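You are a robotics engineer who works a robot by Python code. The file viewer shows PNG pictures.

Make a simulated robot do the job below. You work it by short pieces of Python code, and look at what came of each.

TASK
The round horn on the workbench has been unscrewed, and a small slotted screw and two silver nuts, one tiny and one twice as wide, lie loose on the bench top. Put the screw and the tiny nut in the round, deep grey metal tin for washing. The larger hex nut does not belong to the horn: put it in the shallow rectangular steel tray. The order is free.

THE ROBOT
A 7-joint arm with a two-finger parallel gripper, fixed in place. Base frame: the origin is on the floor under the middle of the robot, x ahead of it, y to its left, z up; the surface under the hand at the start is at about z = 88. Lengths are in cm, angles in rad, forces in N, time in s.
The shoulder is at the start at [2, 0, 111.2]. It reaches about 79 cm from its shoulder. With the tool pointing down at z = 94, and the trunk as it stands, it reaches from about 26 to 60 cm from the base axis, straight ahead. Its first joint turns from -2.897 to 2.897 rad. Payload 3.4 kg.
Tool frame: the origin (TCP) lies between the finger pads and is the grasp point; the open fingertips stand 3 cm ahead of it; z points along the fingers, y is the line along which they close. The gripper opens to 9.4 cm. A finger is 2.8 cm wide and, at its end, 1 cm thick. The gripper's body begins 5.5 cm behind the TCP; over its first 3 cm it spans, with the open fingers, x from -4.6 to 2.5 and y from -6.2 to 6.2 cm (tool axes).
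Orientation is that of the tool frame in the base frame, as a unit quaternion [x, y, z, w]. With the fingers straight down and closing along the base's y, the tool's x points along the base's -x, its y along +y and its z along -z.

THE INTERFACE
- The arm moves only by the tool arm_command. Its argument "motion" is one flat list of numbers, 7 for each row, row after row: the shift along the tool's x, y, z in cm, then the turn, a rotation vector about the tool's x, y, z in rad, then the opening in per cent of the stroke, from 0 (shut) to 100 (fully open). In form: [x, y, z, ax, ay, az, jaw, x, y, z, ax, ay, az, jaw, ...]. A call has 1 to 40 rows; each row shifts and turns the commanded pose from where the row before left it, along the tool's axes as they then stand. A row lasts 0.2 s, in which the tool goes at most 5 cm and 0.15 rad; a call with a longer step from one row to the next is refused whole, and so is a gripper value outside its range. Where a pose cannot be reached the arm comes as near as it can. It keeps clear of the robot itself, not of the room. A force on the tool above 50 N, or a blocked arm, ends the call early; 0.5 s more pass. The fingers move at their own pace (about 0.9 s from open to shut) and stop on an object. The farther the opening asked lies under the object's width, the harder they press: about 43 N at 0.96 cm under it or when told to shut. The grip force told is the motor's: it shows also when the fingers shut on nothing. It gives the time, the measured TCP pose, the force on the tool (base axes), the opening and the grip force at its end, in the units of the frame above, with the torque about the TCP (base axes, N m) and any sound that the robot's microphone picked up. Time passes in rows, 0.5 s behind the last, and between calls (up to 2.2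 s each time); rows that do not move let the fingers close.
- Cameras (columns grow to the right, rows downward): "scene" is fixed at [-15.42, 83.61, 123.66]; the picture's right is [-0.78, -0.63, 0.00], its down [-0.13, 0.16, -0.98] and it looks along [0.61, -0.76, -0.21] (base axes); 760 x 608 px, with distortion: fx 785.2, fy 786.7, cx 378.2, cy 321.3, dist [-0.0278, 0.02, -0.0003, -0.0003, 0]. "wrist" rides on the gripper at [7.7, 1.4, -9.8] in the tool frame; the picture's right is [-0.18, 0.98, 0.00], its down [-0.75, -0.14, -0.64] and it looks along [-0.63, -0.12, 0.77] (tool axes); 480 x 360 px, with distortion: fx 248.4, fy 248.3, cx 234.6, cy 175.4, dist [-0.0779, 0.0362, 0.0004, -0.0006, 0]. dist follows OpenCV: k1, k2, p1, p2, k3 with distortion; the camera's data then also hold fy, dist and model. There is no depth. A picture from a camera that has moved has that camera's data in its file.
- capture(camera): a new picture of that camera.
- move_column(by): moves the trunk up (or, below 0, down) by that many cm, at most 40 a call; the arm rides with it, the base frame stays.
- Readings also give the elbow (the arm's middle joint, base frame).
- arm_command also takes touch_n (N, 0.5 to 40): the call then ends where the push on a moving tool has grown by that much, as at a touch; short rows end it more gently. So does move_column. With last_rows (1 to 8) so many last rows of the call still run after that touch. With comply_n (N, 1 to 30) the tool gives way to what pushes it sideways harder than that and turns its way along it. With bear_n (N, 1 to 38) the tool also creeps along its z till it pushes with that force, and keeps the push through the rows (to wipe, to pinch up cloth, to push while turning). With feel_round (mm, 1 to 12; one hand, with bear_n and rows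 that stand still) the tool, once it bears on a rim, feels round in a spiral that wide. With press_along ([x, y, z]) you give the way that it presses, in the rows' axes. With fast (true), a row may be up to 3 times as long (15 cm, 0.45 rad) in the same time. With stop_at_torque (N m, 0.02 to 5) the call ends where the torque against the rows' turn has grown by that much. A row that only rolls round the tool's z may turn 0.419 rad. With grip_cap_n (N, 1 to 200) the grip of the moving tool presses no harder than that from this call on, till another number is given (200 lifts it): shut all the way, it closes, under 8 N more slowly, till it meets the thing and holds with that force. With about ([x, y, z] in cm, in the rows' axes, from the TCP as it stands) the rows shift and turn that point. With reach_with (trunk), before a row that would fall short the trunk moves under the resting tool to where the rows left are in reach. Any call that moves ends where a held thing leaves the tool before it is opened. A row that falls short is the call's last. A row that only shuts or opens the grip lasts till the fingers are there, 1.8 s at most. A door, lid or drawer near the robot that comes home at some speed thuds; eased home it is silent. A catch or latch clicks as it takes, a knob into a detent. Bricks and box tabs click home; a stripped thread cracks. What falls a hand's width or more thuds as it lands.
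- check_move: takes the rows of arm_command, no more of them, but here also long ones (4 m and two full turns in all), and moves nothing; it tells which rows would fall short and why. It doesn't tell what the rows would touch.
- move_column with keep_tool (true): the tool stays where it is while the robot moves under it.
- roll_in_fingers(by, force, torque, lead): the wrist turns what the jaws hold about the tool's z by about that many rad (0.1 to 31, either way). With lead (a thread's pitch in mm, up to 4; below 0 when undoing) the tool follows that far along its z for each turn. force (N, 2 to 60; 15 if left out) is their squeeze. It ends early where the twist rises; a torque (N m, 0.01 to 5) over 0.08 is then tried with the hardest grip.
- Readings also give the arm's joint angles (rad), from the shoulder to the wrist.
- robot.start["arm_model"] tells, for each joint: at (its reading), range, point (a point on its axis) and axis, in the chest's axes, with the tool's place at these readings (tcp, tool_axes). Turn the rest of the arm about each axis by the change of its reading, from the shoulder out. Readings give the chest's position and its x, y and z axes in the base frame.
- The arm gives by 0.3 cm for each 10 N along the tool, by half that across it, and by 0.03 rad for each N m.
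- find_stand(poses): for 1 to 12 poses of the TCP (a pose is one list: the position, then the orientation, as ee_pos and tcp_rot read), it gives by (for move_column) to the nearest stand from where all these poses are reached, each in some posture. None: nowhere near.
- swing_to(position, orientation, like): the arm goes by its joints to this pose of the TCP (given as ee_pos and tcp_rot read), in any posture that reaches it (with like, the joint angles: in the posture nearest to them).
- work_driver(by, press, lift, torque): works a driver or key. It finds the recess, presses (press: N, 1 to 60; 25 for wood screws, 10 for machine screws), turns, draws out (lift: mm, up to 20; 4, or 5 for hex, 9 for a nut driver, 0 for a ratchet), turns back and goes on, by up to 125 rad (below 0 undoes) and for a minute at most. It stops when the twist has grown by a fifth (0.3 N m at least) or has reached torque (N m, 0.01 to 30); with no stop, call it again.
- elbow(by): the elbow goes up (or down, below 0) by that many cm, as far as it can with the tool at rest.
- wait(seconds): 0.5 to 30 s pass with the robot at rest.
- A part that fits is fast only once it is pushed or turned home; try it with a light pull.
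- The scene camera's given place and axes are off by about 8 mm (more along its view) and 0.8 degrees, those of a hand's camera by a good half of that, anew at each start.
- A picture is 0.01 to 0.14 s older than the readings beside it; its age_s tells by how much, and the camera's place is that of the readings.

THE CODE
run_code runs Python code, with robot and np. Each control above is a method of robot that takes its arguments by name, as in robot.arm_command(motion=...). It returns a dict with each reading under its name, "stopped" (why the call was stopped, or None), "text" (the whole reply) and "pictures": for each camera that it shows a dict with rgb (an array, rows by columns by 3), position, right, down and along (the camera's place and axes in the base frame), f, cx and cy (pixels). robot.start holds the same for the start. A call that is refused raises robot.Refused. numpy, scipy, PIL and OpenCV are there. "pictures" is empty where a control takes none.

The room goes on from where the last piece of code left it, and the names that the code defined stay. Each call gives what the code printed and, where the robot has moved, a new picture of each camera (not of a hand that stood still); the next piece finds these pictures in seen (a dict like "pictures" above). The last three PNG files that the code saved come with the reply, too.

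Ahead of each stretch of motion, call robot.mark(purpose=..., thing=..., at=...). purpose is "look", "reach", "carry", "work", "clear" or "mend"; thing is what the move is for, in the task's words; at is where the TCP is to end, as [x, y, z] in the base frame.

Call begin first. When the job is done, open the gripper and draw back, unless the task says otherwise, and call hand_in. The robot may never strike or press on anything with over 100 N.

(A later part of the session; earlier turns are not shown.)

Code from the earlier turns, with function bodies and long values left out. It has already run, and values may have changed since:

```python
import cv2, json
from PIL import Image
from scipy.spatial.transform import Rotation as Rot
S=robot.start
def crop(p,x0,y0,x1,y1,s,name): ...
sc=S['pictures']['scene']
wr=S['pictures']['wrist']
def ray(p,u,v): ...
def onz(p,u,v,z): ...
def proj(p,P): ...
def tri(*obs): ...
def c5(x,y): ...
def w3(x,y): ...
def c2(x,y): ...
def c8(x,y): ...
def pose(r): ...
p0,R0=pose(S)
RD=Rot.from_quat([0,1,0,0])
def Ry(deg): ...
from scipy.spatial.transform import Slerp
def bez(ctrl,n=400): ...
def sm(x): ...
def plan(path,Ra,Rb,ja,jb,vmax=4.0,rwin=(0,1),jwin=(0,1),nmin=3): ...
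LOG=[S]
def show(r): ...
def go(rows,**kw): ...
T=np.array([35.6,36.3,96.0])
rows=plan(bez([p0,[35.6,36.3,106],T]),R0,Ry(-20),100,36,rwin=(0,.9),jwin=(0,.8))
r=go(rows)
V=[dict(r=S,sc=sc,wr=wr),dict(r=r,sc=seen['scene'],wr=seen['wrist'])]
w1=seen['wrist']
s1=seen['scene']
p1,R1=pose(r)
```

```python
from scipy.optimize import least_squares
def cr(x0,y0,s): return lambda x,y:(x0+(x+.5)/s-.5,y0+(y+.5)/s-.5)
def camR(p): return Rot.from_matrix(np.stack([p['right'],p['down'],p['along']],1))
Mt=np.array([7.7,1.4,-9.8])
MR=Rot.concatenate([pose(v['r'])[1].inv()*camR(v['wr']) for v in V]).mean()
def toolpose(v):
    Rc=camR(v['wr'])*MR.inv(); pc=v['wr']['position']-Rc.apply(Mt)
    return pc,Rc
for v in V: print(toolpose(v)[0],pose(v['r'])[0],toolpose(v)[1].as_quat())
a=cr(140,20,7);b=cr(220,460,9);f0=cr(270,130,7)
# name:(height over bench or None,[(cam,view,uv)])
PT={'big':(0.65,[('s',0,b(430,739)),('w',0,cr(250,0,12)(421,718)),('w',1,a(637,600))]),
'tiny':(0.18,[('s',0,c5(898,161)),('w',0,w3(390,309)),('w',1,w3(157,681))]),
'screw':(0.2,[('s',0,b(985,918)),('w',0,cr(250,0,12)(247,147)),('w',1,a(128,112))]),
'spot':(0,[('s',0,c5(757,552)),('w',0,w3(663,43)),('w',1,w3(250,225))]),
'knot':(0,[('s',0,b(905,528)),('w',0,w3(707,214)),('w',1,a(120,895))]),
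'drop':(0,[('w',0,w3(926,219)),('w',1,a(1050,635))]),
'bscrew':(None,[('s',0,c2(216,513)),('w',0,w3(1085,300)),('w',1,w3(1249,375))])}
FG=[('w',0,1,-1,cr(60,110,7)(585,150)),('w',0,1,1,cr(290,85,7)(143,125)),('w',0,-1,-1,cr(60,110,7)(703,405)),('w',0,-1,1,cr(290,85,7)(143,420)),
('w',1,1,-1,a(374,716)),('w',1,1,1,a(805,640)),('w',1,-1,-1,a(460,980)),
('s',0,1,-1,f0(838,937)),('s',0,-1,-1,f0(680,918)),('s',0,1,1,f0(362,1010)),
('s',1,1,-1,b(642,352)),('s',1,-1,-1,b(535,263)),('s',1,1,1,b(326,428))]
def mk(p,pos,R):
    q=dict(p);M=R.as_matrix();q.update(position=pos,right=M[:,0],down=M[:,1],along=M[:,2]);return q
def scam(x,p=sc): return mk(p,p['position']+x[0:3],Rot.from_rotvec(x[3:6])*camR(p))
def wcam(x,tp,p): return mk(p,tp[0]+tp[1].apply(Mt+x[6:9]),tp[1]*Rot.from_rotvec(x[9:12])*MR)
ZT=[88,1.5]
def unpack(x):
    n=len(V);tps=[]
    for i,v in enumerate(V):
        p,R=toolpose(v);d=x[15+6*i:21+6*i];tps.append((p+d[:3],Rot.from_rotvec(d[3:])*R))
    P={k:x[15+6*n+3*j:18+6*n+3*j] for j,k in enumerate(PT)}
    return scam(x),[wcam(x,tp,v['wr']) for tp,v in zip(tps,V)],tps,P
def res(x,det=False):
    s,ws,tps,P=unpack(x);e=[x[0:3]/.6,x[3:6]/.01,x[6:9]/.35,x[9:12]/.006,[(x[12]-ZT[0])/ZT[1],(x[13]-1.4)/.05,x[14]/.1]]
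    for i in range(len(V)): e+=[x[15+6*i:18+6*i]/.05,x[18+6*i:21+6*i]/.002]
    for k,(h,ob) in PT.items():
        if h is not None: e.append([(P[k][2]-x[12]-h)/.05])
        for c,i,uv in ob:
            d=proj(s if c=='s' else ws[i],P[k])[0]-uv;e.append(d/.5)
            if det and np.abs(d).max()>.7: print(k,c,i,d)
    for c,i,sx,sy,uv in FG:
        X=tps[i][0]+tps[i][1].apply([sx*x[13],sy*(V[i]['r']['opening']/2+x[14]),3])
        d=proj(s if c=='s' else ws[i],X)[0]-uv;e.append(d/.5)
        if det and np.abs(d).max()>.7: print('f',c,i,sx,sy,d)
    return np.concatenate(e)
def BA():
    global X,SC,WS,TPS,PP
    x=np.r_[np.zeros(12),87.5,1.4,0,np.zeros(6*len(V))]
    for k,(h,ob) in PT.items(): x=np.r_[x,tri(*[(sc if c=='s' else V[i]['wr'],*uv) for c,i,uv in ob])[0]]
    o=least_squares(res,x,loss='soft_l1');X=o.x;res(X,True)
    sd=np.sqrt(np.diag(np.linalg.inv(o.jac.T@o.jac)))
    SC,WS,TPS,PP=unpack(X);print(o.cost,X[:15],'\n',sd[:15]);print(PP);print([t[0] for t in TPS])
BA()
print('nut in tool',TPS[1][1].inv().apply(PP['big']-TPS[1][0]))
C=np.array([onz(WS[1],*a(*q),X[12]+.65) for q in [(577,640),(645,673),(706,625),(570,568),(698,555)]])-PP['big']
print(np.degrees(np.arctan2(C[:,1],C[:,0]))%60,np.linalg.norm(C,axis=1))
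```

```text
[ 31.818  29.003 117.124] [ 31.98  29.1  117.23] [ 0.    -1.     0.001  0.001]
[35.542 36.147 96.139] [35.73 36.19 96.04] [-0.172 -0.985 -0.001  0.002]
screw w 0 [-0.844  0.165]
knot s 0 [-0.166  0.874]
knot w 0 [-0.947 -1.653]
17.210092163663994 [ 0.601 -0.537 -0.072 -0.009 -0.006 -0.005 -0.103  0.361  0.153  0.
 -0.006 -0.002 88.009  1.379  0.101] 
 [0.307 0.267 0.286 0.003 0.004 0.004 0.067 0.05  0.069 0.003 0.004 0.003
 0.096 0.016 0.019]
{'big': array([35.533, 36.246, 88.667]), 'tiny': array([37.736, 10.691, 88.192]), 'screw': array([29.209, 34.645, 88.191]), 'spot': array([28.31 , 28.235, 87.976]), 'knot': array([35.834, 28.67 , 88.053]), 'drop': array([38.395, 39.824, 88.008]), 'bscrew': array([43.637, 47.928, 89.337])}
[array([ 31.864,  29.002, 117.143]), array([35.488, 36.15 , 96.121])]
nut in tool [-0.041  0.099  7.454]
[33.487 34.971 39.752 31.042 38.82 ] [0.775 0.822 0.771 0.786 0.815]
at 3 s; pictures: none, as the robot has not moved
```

```python
def line(a,b): return np.linspace(np.array(a,float),np.array(b,float),50)
def hold(j,n=1): return np.tile([0,0,0,0,0,0,j],(n,1)).astype(float)
cur=TPS[1][0].copy()
T=np.array([35.55,36.25,91.13])
rows=plan(line(cur,T),Ry(-20),Ry(-24),36,28,vmax=1.2,rwin=(0,.7),jwin=(0,.5))
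r=go(rows,touch_n=3)
cg=robot.capture(camera='wrist')['pictures']['wrist'];cs=robot.capture(camera='scene')['pictures']['scene']
V.append(dict(r=r,wr=cg,sc=cs))
crop(cg,160,80,300,200,7,'a.png')
if r['stopped'] is None:
    r=go(hold(0),grip_cap_n=20)
cmd=(T.copy(),Ry(-24))
print(toolpose(V[-1])[0])
crop(robot.capture(camera='wrist')['pictures']['wrist'],160,80,300,200,7,'b.png')
crop(robot.capture(camera='scene')['pictures']['scene'],220,480,350,575,9,'c.png')
```

```text
clock: 5.6
ee_pos: [35.48, 36.42, 91.1]
tcp_rot: [0.207, 0.978, 0.0, 0.0]
contact_force: [-0.1, 0.4, 0.4]
wrist_torque: [-0.01, 0.0, -0.02]
opening: 2.65
grasp_force: 0.0
joint angles: [-0.744, 0.958, 0.202, 1.381, 0.237, 0.796, 1.107]
elbow: [22.54, 19.95, 127.16]
joints allow a turn about the tool's z of: [2.618, -5.061]
trunk travel left (down, up): [-23.2, 15.4]
chest position: [0.12, 0.22, 111.11]
chest axes: [[1.0, 0.0, -0.0015], [0.0, 1.0, -0.0021], [0.0015, 0.0021, 1.0]]
clock: 7.5
ee_pos: [35.52, 36.46, 91.07]
tcp_rot: [0.207, 0.978, 0.0, 0.0]
contact_force: [0.4, 0.3, -0.8]
mean force: [0.08, -0.14, -0.07]
wrist_torque: [0.02, 0.02, 0.01]
opening: 1.25
grasp_force: 15.5
joint angles: [-0.745, 0.962, 0.202, 1.374, 0.237, 0.799, 1.107]
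elbow: [22.24, 19.38, 126.68]
joints allow a turn about the tool's z of: [2.618, -5.061]
trunk travel left (down, up): [-23.2, 15.4]
chest position: [0.12, 0.22, 111.11]
chest axes: [[1.0, 0.0, -0.0014], [0.0, 1.0, -0.002], [0.0014, 0.002, 1.0]]
[35.488 36.266 91.238]
at 8 s; pictures: scene, wrist, a.png, b.png, c.png
```

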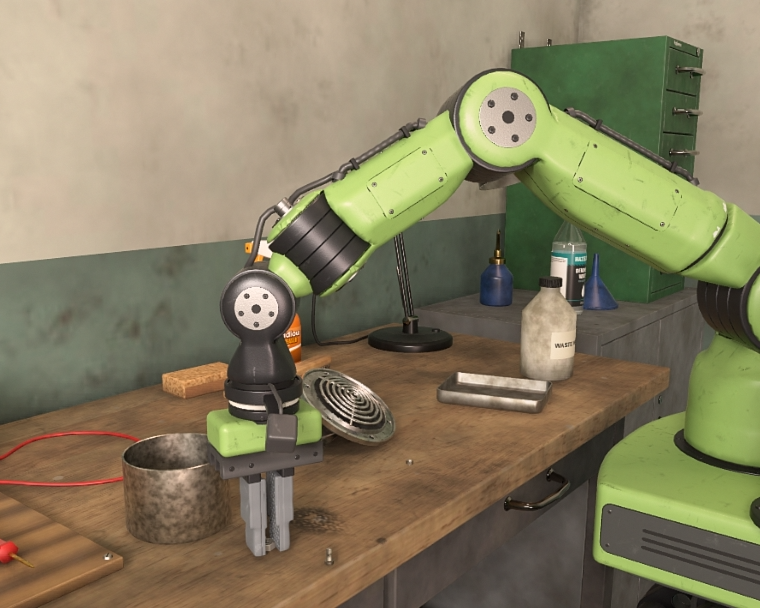

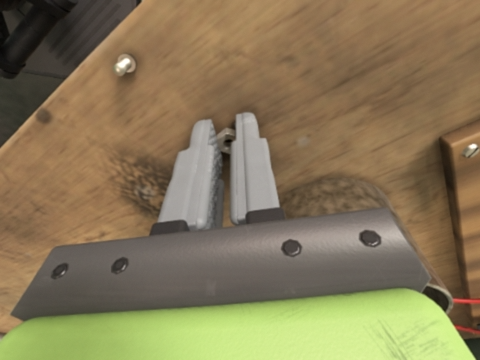

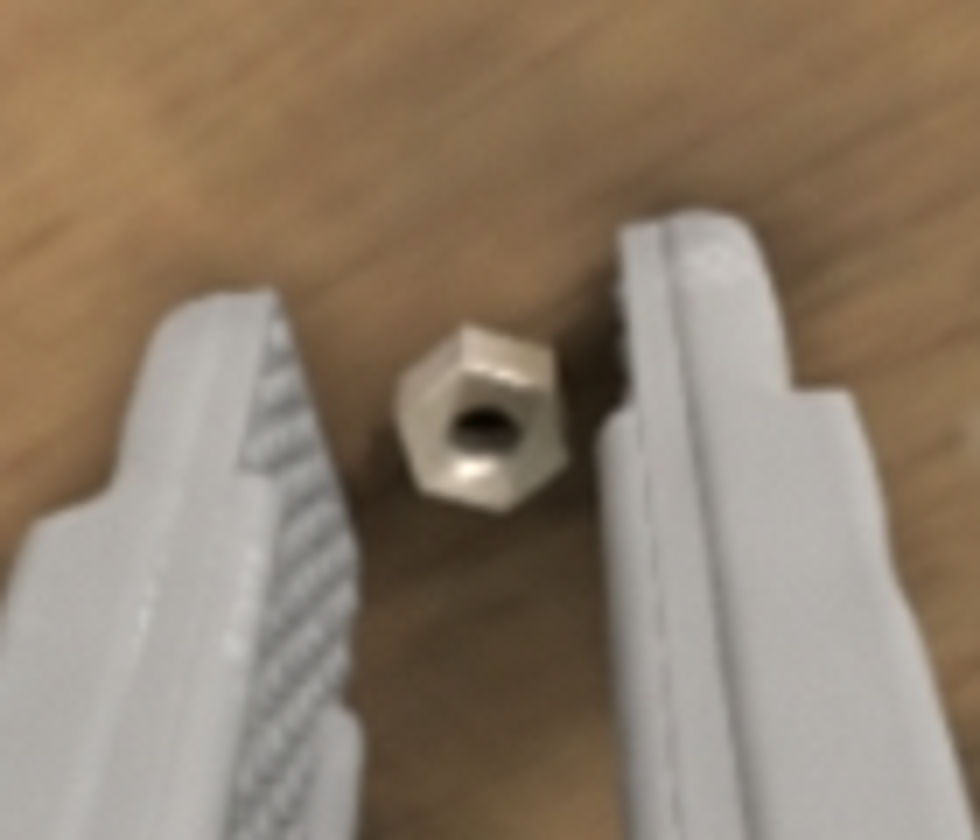

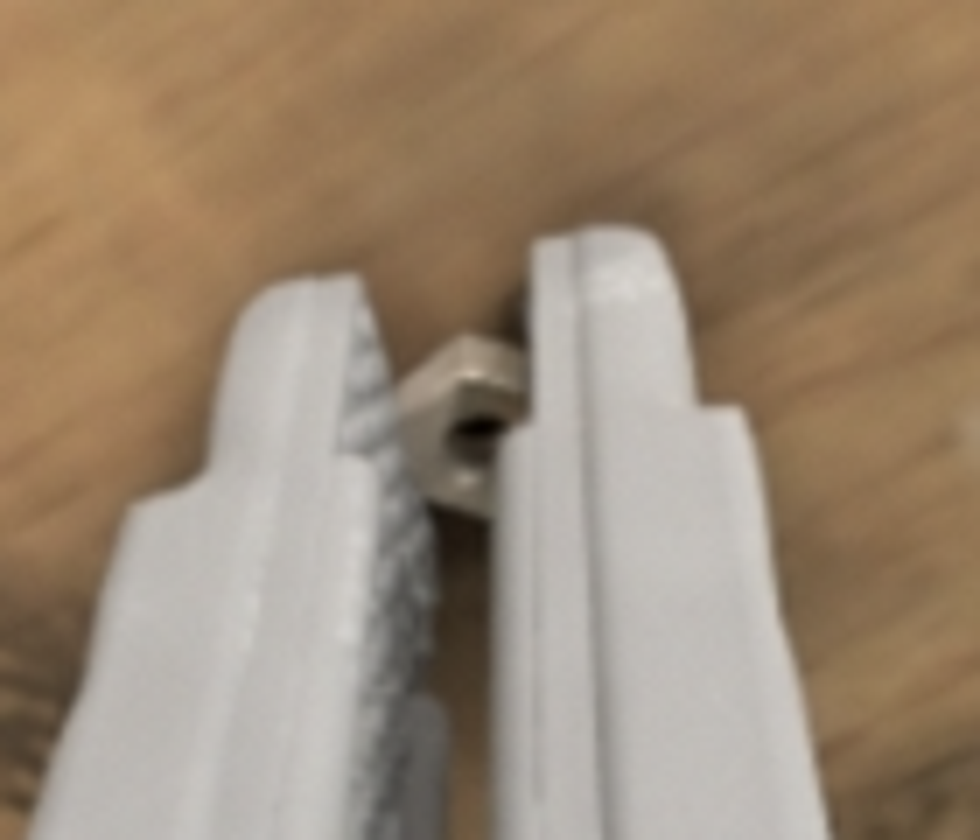

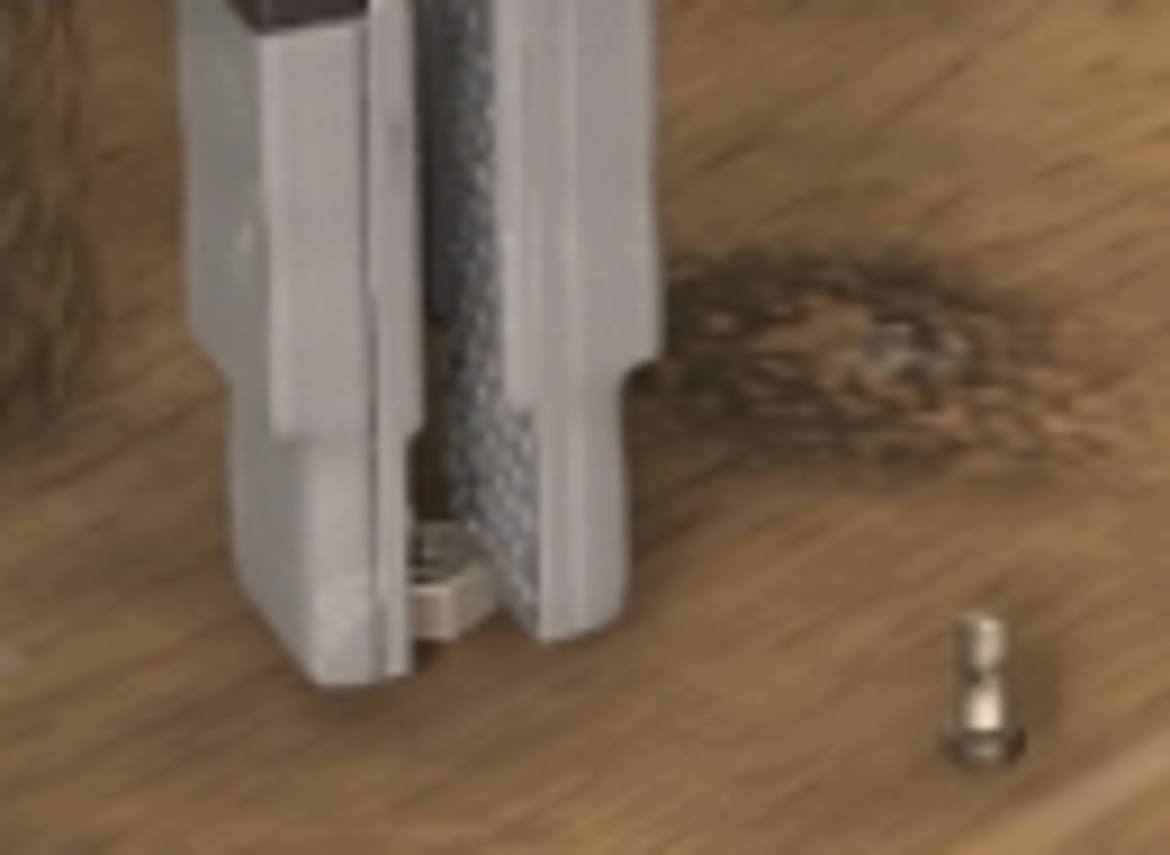

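```python
g=cr(160,80,7)
PT['big'][1].append(('w',2,g(483,438)))
FG+=[('w',2,1,-1,g(274,288)),('w',2,1,1,g(619,228)),('w',2,-1,-1,g(360,555))]
BA()
zt=88
TR=np.array([onz(SC,*c8(*q),zt+2) for q in [(135,272),(295,135),(1065,212),(965,372)]]);print(TR,TR.mean(0))
for q in [(145,378),(960,468)]: print('tray base',onz(SC,*c8(*q),zt))
for q in [(160,525),(60,587)]: print('tray w',onz(WS[0],*w3(*q),zt+2))
print('bottle',onz(SC,547,374,zt))
print('horn low',onz(SC,375,446,zt),'foot',onz(SC,317,448,zt))
print('horn',tri((SC,*c2(712,190)),(WS[0],*w3(400,530))))
for z in (92,94,96,98): print(z,proj(SC,[50,13,z]))
crop(cg,0,0,480,360,3,'a.png')
```

```text
screw w 0 [-0.866  0.157]
knot s 0 [-0.162  0.884]
knot w 0 [-0.949 -1.66 ]
18.328820715118102 [ 0.602 -0.573 -0.07  -0.008 -0.006 -0.005 -0.118  0.357  0.172 -0.
 -0.006 -0.001 88.004  1.375  0.09 ] 
 [0.297 0.257 0.275 0.003 0.004 0.004 0.062 0.045 0.063 0.003 0.004 0.003
 0.091 0.015 0.016]
{'big': array([35.553, 36.246, 88.663]), 'tiny': array([37.75 , 10.705, 88.187]), 'screw': array([29.231, 34.643, 88.185]), 'spot': array([28.332, 28.238, 87.971]), 'knot': array([35.852, 28.672, 88.048]), 'drop': array([38.415, 39.819, 88.003]), 'bscrew': array([43.659, 47.92 , 89.332])}
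[array([ 31.864,  29.004, 117.138]), array([35.494, 36.154, 96.124]), array([35.486, 36.26 , 91.239])]
[[ 49.318 -11.999  90.   ]
 [ 52.336 -22.224  90.   ]
 [ 37.373 -26.733  90.   ]
 [ 34.062 -15.997  90.   ]] [ 43.272 -19.238  90.   ]
tray base [ 48.99  -11.908  88.   ]
tray base [ 34.352 -16.555  88.   ]
tray w [ 48.065 -10.41   90.   ]
tray w [ 51.906 -21.612  90.   ]
bottle [ 43.239 -36.722  88.   ]
horn low [44.647  8.718 88.   ] foot [49.962 13.867 88.   ]
horn (array([48.455,  8.133, 93.976]), [np.float64(0.11213341302729547), np.float64(0.11213341302729077)])
92 [[320.947 416.117]]
94 [[320.718 400.965]]
96 [[320.487 385.686]]
98 [[320.256 370.278]]
at 8 s; pictures: a.png
```

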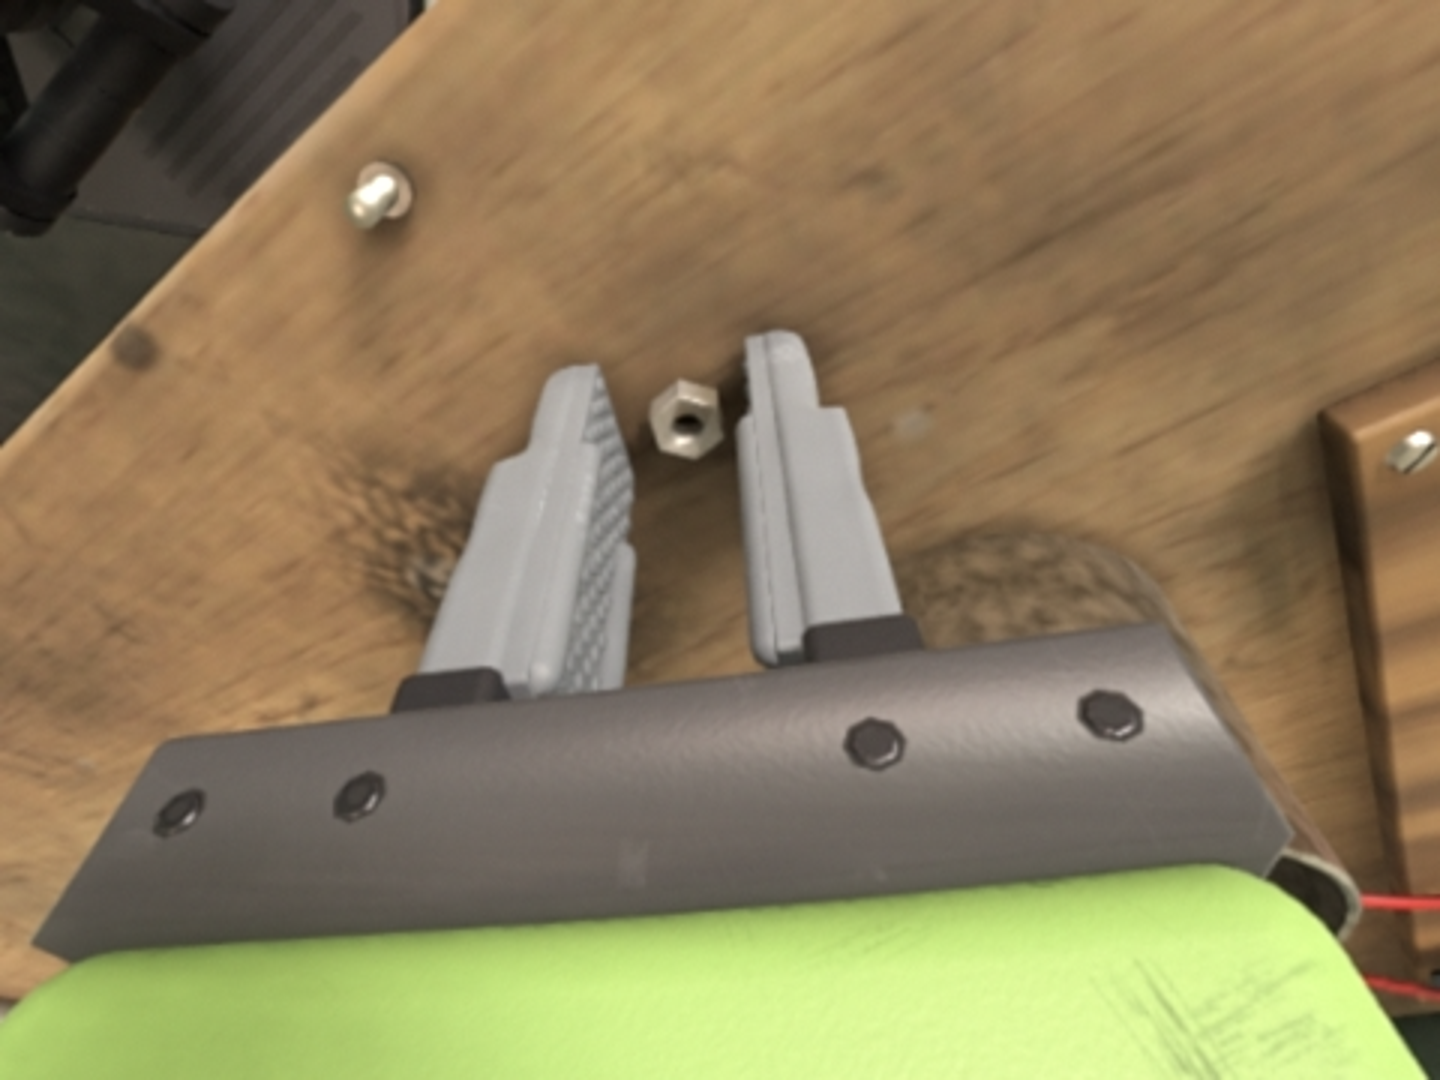

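```python
crop(sc,350,90,580,360,4,'a.png')
crop(wr,0,225,70,325,10,'b.png')
crop(s1,360,190,470,360,6,'c.png')
print('lamp base',onz(SC,410.5,337,89.5),onz(WS[0],*w3(62,785),90))
for t in (115,125,135,145):
    o,d=ray(SC,516,178);P=o+d*t/(d@SC['along']);print(t,P,77*t/785)
```

```text
lamp base [ 74.703 -40.139  89.5  ] [ 75.575 -41.85   90.   ]
115 [ 41.983 -21.089 121.256] 11.280254777070065
125 [ 46.923 -30.144 121.054] 12.261146496815286
135 [ 51.862 -39.198 120.851] 13.242038216560509
145 [ 56.801 -48.252 120.648] 14.222929936305732
at 8 s; pictures: a.png, b.png, c.png
```

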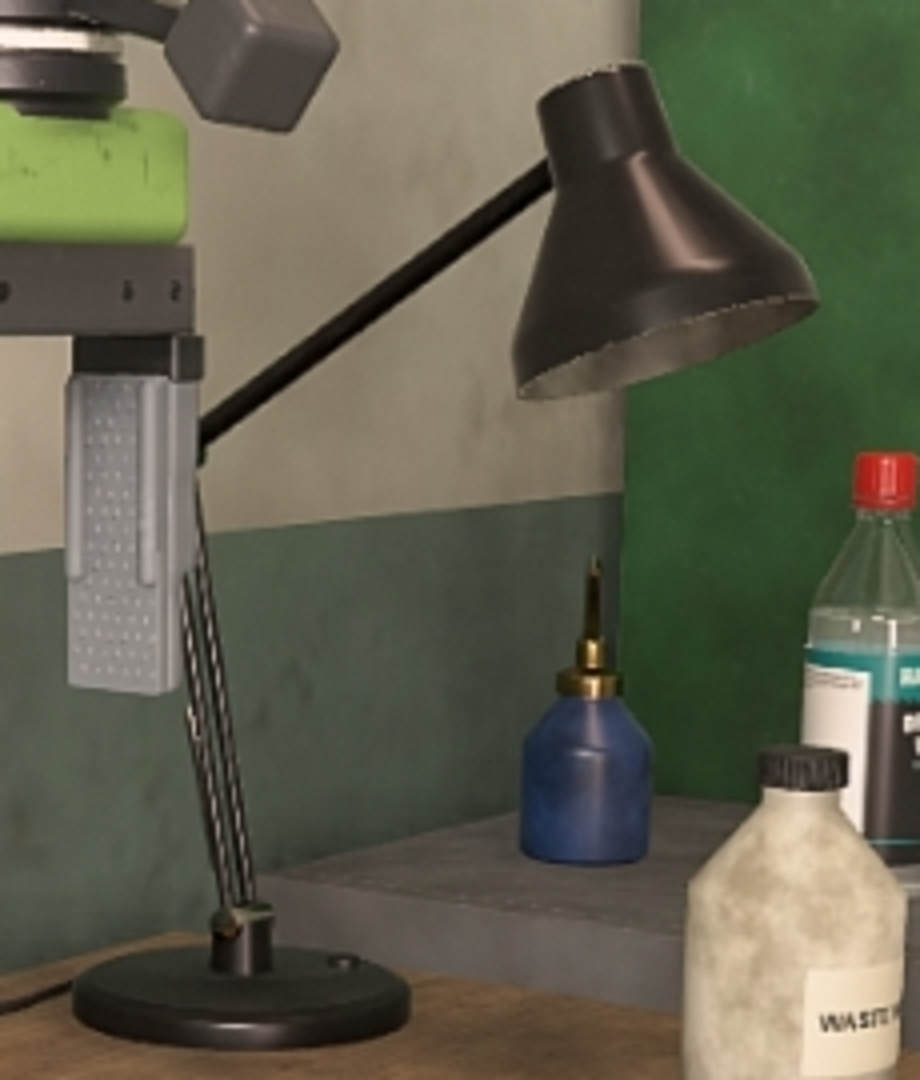

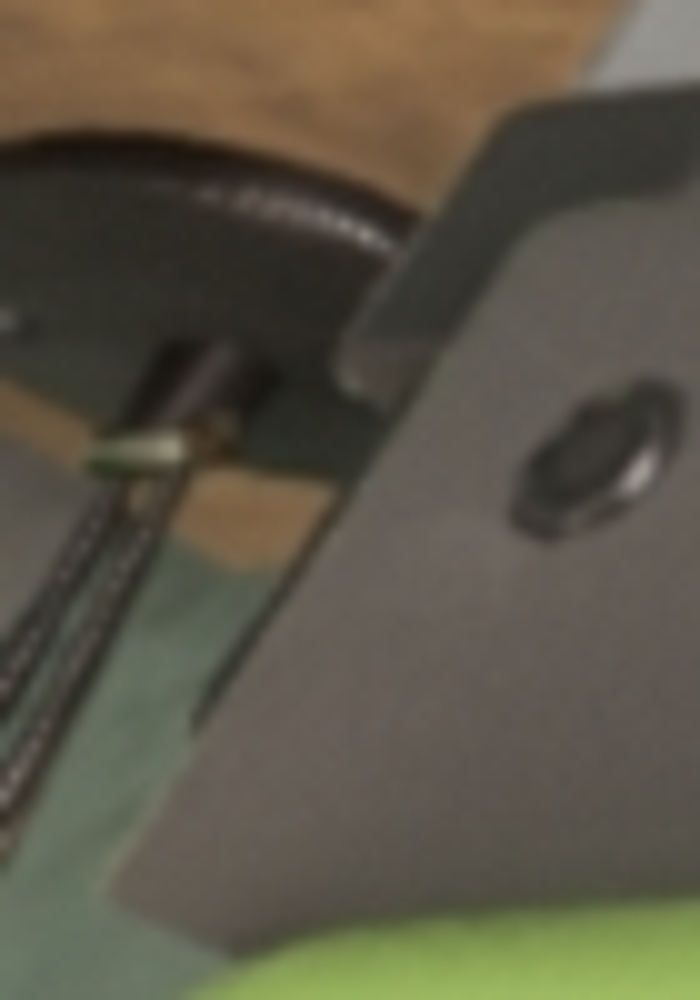

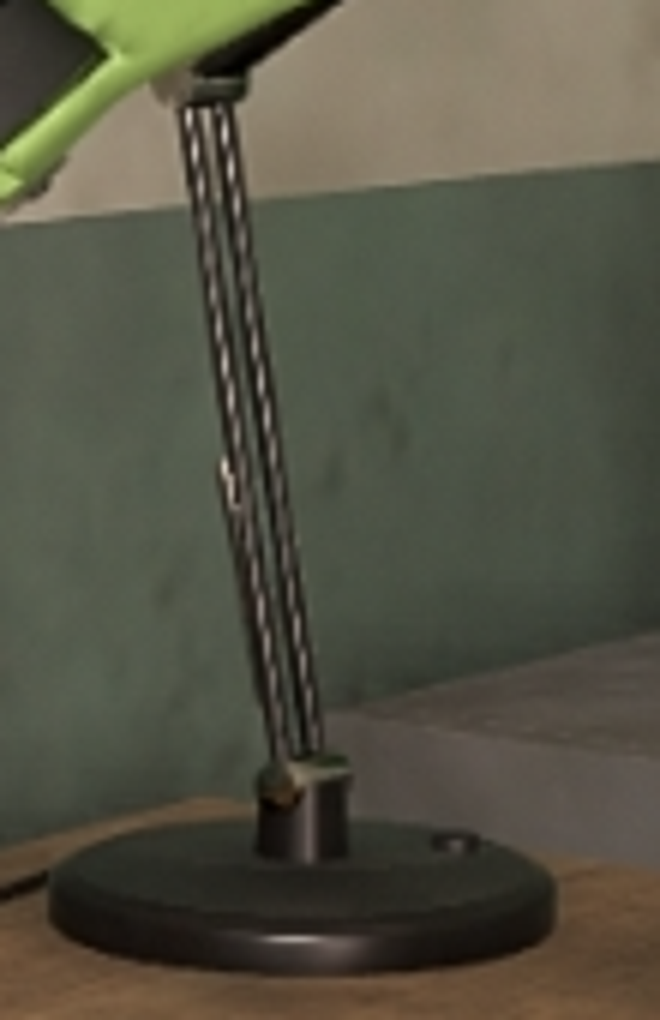

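```python
A=cmd[0];T=np.array([42.8,-18.8,92.4])
path=bez([A,A+[0,0,9],[35,28,100],[36,-4,100],T+[0,0,11],T])
rows=plan(path,cmd[1],Ry(-24),0,0,vmax=4.8)
print(path[::40]);print(len(rows),robot.check_move(motion=[float(x) for x in rows.ravel()])['text'])
robot.mark(purpose='carry',thing='larger hex nut',at=[42.8,-18.8,91.4])
r=go(rows);cmd=(T.copy(),Ry(-24))
def snap(r):
    v=dict(r=r,wr=robot.capture(camera='wrist')['pictures']['wrist'],sc=robot.capture(camera='scene')['pictures']['scene'])
    v['tp']=toolpose(v);v['W']=wcam(X,v['tp'],v['wr']);print('tool',v['tp'][0]);return v
v=snap(r)
crop(v['sc'],420,340,570,425,8,'a.png')
```

```text
[[ 35.55   36.25   91.13 ]
 [ 35.517  35.292  94.814]
 [ 35.509  32.108  97.175]
 [ 35.665  26.635  98.642]
 [ 36.101  19.252  99.534]
 [ 36.89   10.661 100.041]
 [ 38.041   1.758 100.209]
 [ 39.472  -6.478  99.919]
 [ 40.989 -13.115  98.869]
 [ 42.26  -17.382  96.557]]
20 every row is in reach
clock: 12.0
ee_pos: [42.82, -18.73, 92.43]
tcp_rot: [0.207, 0.978, 0.001, 0.002]
contact_force: [0.2, -0.6, 0.6]
wrist_torque: [0.02, -0.03, -0.02]
opening: 1.23
grasp_force: 20.5
joint angles: [0.333, 0.824, -0.204, 1.641, -0.197, 0.675, 0.066]
elbow: [26.08, -9.06, 130.64]
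joints allow a turn about the tool's z of: [3.316, -3.491]
trunk travel left (down, up): [-23.2, 15.4]
chest position: [0.14, -0.03, 111.06]
chest axes: [[1.0, 0.0, -0.0017], [0.0, 1.0, 0.0], [0.0017, 0.0, 1.0]]
tool [ 42.563 -18.936  92.401]
at 12 s; pictures: scene, wrist, a.png
```

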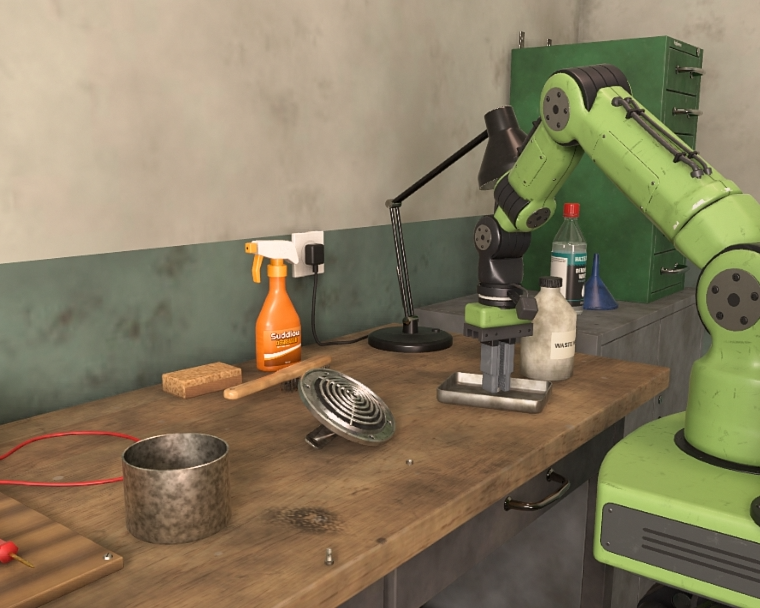

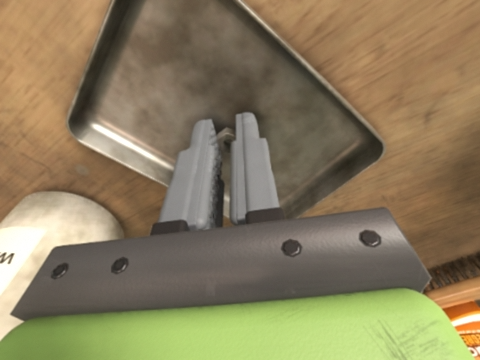

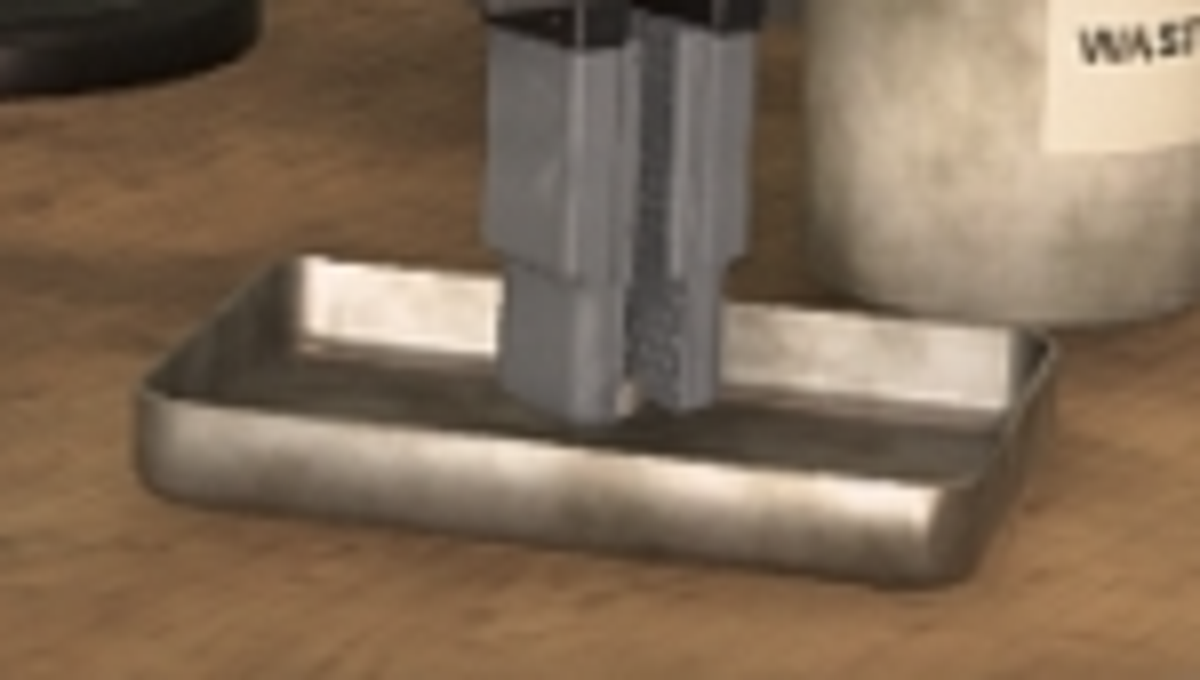

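```python
rows=np.array([[0,0,d,0,0,0,0] for d in (.3,.3,.2,.15,.1)],float)
r=go(rows,touch_n=2.5)
robot.mark(purpose='clear',thing='larger hex nut',at=[42.8,-18.8,91.4])
r=go(hold(26))
v=snap(r)
crop(v['wr'],160,80,300,200,7,'a.png')
```

```text
clock: 13.6
ee_pos: [42.72, -18.86, 91.46]
tcp_rot: [0.207, 0.978, 0.0, 0.001]
contact_force: [-0.7, -0.1, -0.2]
wrist_torque: [-0.01, 0.03, 0.0]
opening: 1.23
grasp_force: 20.3
joint angles: [0.333, 0.841, -0.204, 1.646, -0.195, 0.653, 0.065]
elbow: [26.36, -9.68, 130.17]
joints allow a turn about the tool's z of: [3.316, -3.491]
trunk travel left (down, up): [-23.2, 15.4]
chest position: [0.13, -0.02, 111.06]
chest axes: [[1.0, 0.0, -0.0017], [0.0, 1.0, -0.0001], [0.0017, 0.0001, 1.0]]
stopped in row 5: the force on the tool changed by as much as was asked; the commanded pose now lies on the row's line, as far along as the tool got
clock: 14.8
ee_pos: [42.88, -18.68, 91.48]
tcp_rot: [0.207, 0.978, 0.0, 0.001]
contact_force: [0.3, 0.3, 0.3]
mean force: [-0.06, -0.02, 0.18]
wrist_torque: [-0.04, 0.0, 0.0]
opening: 2.42
grasp_force: 0.1
joint angles: [0.332, 0.843, -0.202, 1.641, -0.195, 0.656, 0.068]
elbow: [26.88, -9.04, 130.23]
joints allow a turn about the tool's z of: [3.316, -3.491]
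trunk travel left (down, up): [-23.2, 15.4]
chest position: [0.14, -0.02, 111.06]
chest axes: [[1.0, 0.0, -0.0017], [0.0, 1.0, -0.0001], [0.0017, 0.0001, 1.0]]
tool [ 42.793 -18.681  91.44 ]
at 15 s; pictures: scene, wrist, a.png
```

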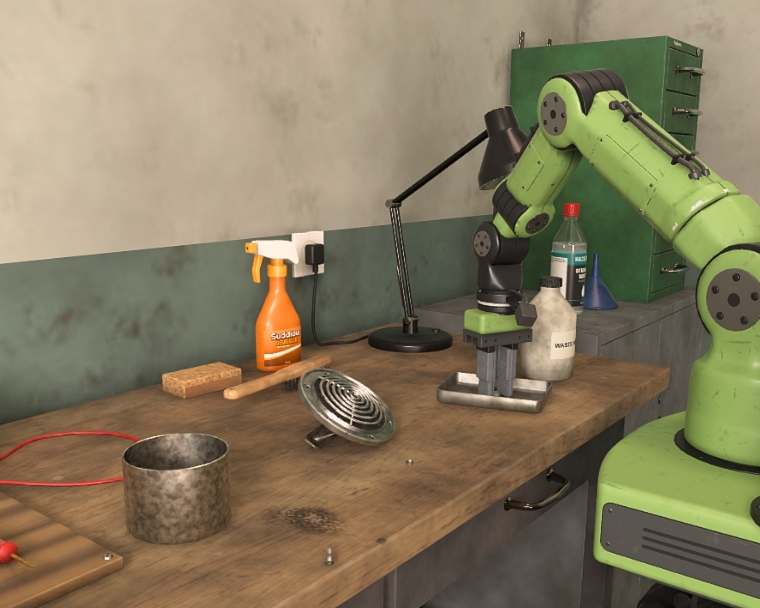

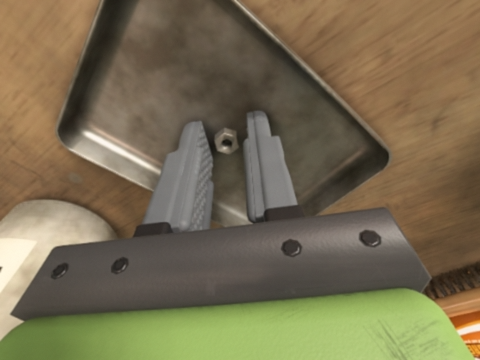

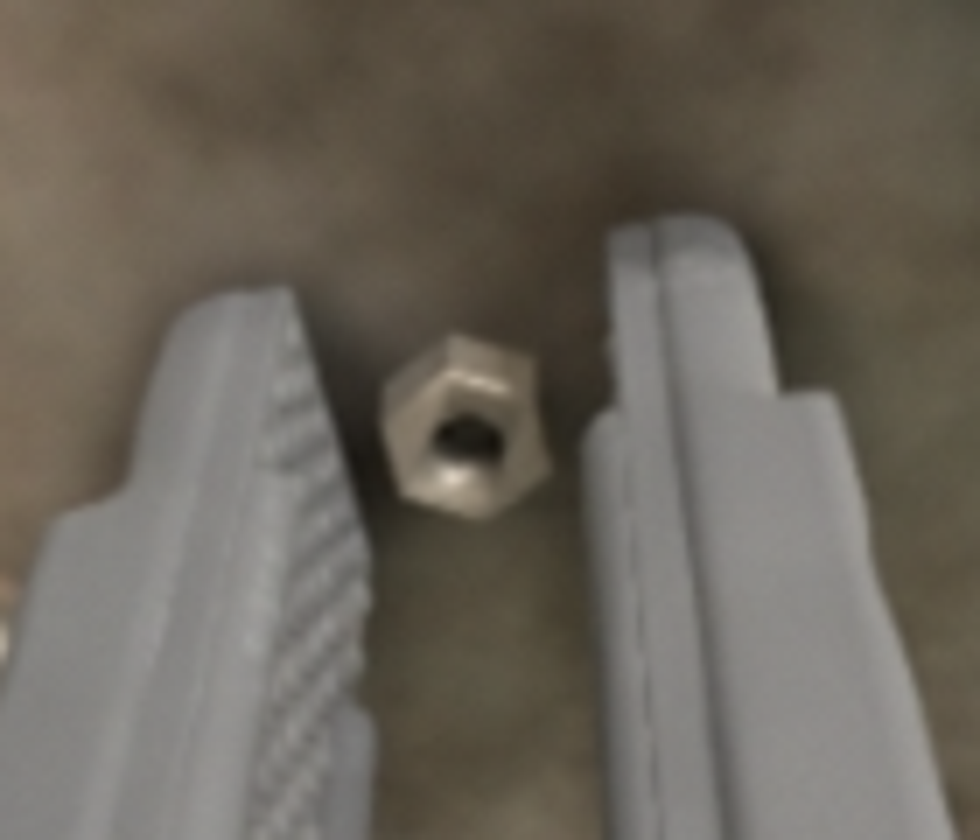

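```python
A=np.array([42.8,-18.78,91.45]);T=np.array([37.75,10.7,93.2])
path=bez([A,A+[0,0,8],[39,-6,98],T+[0,0,5],T])
rows=plan(path,Ry(-24),Ry(0),26,22,vmax=4.5,rwin=(.15,.9),jwin=(.3,.35))
print(path[::40]);print(len(rows),robot.check_move(motion=[float(x) for x in rows.ravel()])['text'])
robot.mark(purpose='reach',thing='tiny nut',at=[37.75,10.7,91.05])
r=go(rows);cmd=(T.copy(),Ry(0))
v=snap(r)
print(proj(v['W'],PP['tiny']))
crop(v['wr'],195,95,265,165,14,'a.png')
crop(v['sc'],370,410,450,480,12,'b.png')
```

```text
[[ 42.8   -18.78   91.45 ]
 [ 42.596 -18.046  94.131]
 [ 42.076 -16.002  95.916]
 [ 41.366 -12.904  97.006]
 [ 40.574  -9.039  97.563]
 [ 39.787  -4.72   97.703]
 [ 39.077  -0.289  97.497]
 [ 38.495   3.882  96.975]
 [ 38.073   7.394  96.122]
 [ 37.826   9.819  94.881]]
12 every row is in reach
clock: 18.0
ee_pos: [37.68, 10.6, 93.25]
tcp_rot: [0.001, 1.0, 0.0, 0.0]
contact_force: [0.0, 0.2, -0.8]
wrist_torque: [0.0, -0.02, 0.02]
opening: 2.03
grasp_force: 0.1
joint angles: [-0.271, 0.641, 0.033, 2.012, 0.024, 0.485, 0.288]
elbow: [23.45, 6.16, 134.95]
joints allow a turn about the tool's z of: [2.793, -3.316]
trunk travel left (down, up): [-23.2, 15.4]
chest position: [0.16, 0.21, 111.13]
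chest axes: [[1.0, 0.0, -0.0015], [0.0, 1.0, -0.0011], [0.0015, 0.0011, 1.0]]
tool [37.817 10.747 93.211]
[[228.044 120.082]]
at 18 s; pictures: scene, wrist, a.png, b.png
```

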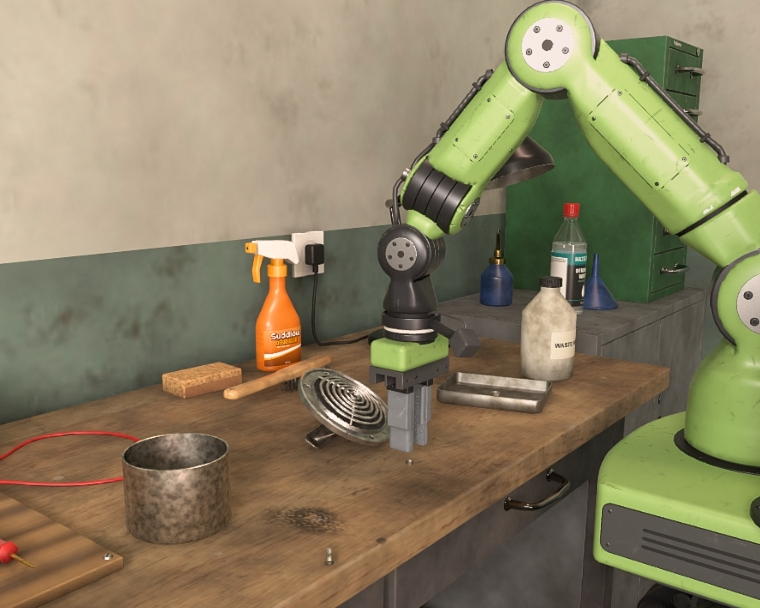

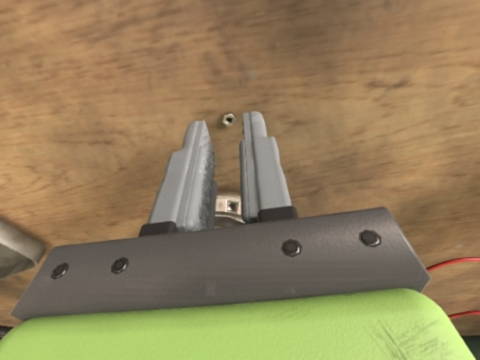

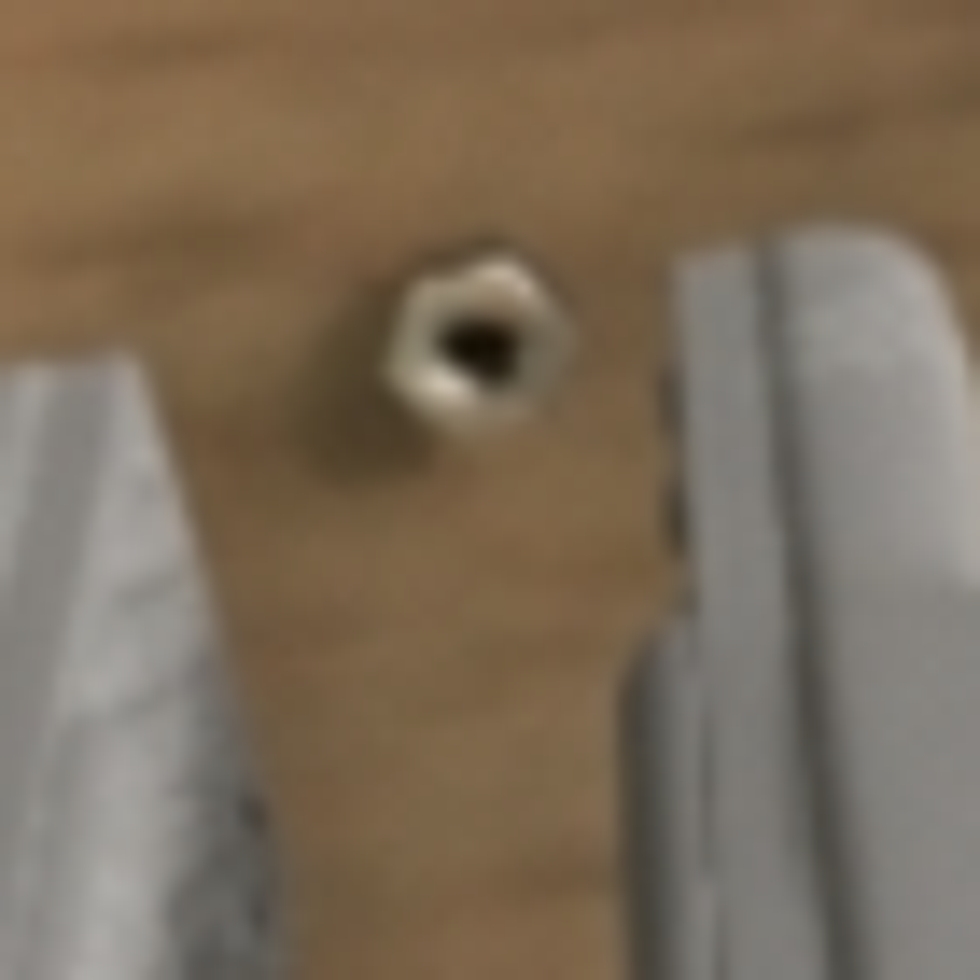

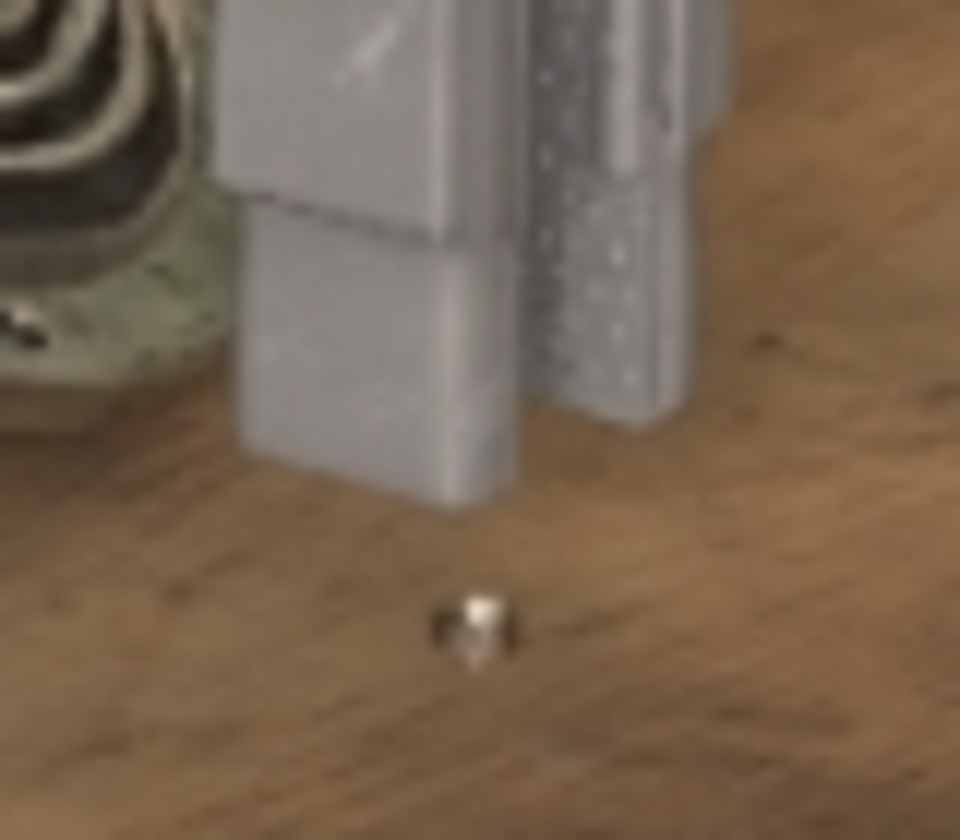

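```python
h=cr(195,95,14)
c=onz(v['W'],*h(480,350),88.32);print(c,v['tp'][1].inv().apply(c-v['tp'][0]))
C=np.array([onz(v['W'],*h(*q),88.32) for q in [(508,258),(578,328),(548,418),(455,442),(383,372),(412,283)]]);C-=C.mean(0)
print(np.degrees(np.arctan2(C[:,1],C[:,0]))%60,np.linalg.norm(C,axis=1))
# top-down rectified view
def rect(W,c,half,z,n=700,name='a.png',img=None):
    g=np.linspace(-half,half,n);XX,YY=np.meshgrid(c[0]+g,c[1]-g)
    uv=proj(W,np.stack([XX.ravel(),YY.ravel(),np.full(n*n,z)],1)).astype(np.float32).reshape(n,n,2)
    Image.fromarray(cv2.remap(W['rgb'] if img is None else img,uv[...,0],uv[...,1],cv2.INTER_CUBIC)).save(name)
rect(v['W'],c,1.0,88.3)
crop(v['sc'],280,320,480,480,5,'b.png')
print('horn hole',tri((SC,*cr(370,410,12)(22,326)),(v['W'],233,206)))
```

```text
[37.653 10.779 88.32 ] [0.168 0.048 4.891]
[33.778 34.018 31.026 34.331 32.674 31.114] [0.487 0.464 0.466 0.492 0.467 0.462]
horn hole (array([44.391,  9.766, 89.6  ]), [np.float64(0.0039522335924500685), np.float64(0.003952233592444602)])
at 18 s; pictures: a.png, b.png
```

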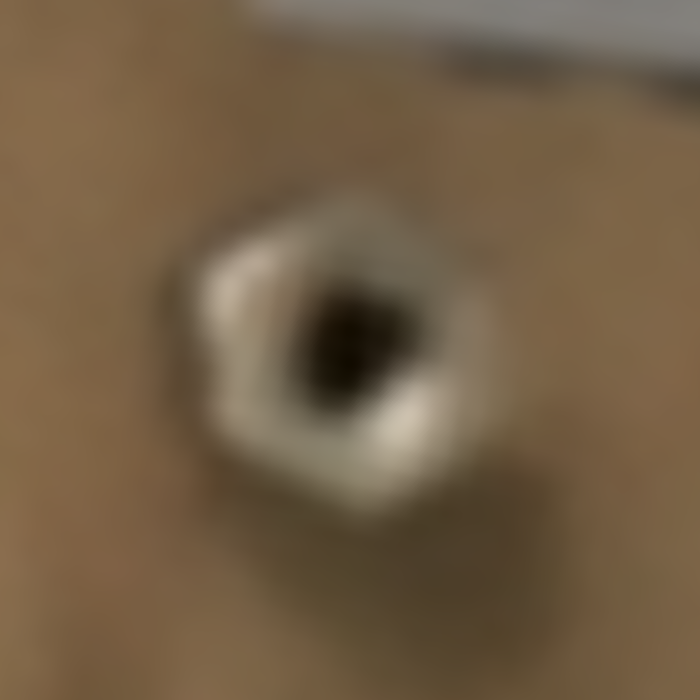

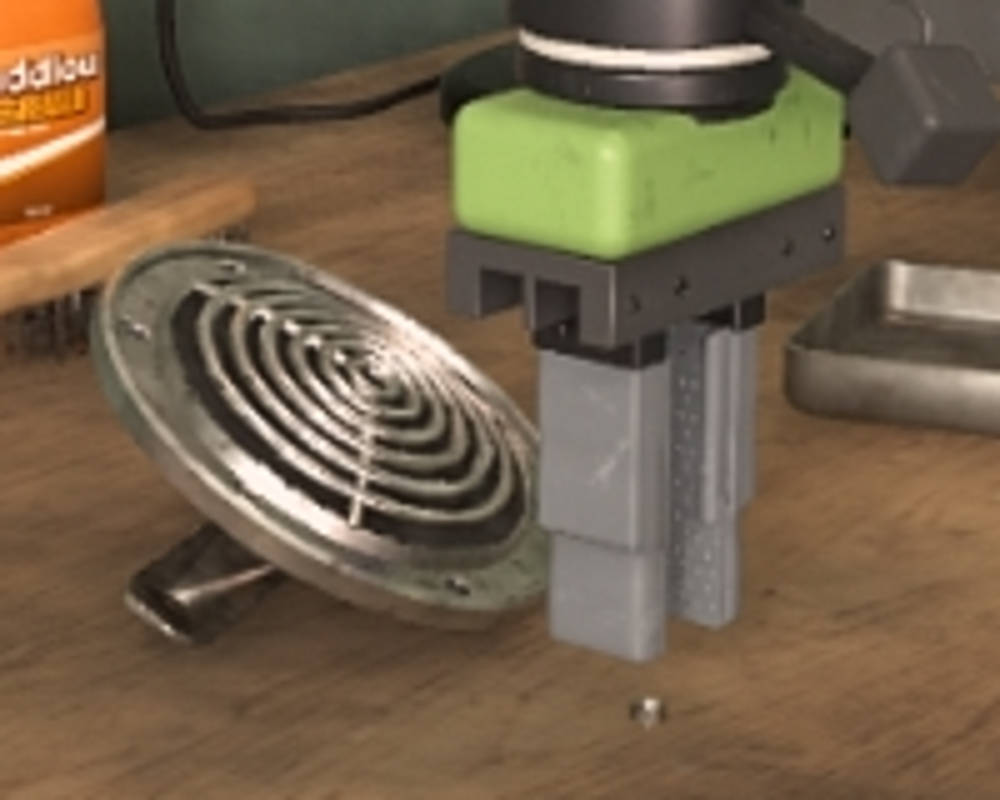

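```python
A=cmd[0];T=A+np.array([-.13,.05,-2.14])
rows=plan(line(A,T),Ry(0),Ry(33),22,22,vmax=.8,rwin=(0,.8))
print(len(rows),robot.check_move(motion=[float(x) for x in rows.ravel()])['text'])
r=go(rows,touch_n=3);cmd=(T.copy(),Ry(33))
v=snap(r);vpre=v
crop(v['wr'],195,100,265,170,12,'a.png')
if r['stopped'] is None:
    r=go(hold(0),grip_cap_n=20)
    v=snap(r)
    crop(v['wr'],195,100,265,170,12,'b.png')
crop(v['sc'],370,410,450,480,12,'c.png')
```

```text
8 every row is in reach
clock: 19.9
ee_pos: [37.71, 10.85, 91.19]
tcp_rot: [-0.282, 0.959, 0.001, 0.001]
contact_force: [0.0, -0.1, 0.6]
wrist_torque: [-0.01, 0.0, -0.01]
opening: 2.03
grasp_force: 0.0
joint angles: [-0.297, 0.693, -0.007, 2.021, -0.005, 0.424, -0.279]
elbow: [24.31, 6.53, 133.79]
joints allow a turn about the tool's z of: [3.316, -2.793]
trunk travel left (down, up): [-23.2, 15.4]
chest position: [0.16, 0.22, 111.13]
chest axes: [[1.0, 0.0, -0.0015], [0.0, 1.0, -0.0011], [0.0015, 0.0011, 1.0]]
tool [37.598 10.665 91.196]
clock: 21.1
ee_pos: [37.71, 10.8, 91.2]
tcp_rot: [-0.282, 0.959, 0.001, 0.004]
contact_force: [-0.3, -0.3, 0.1]
mean force: [-0.12, -0.12, -0.18]
wrist_torque: [-0.06, -0.01, 0.01]
opening: 0.72
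grasp_force: 21.1
joint angles: [-0.295, 0.691, -0.007, 2.025, -0.007, 0.419, -0.281]
elbow: [24.24, 6.78, 133.98]
joints allow a turn about the tool's z of: [3.316, -2.793]
trunk travel left (down, up): [-23.2, 15.4]
chest position: [0.15, 0.21, 111.13]
chest axes: [[1.0, 0.0, -0.0015], [0.0, 1.0, -0.0011], [0.0015, 0.0011, 1.0]]
tool [37.59  10.614 91.179]
at 21 s; pictures: scene, wrist, a.png, b.png, c.png
```

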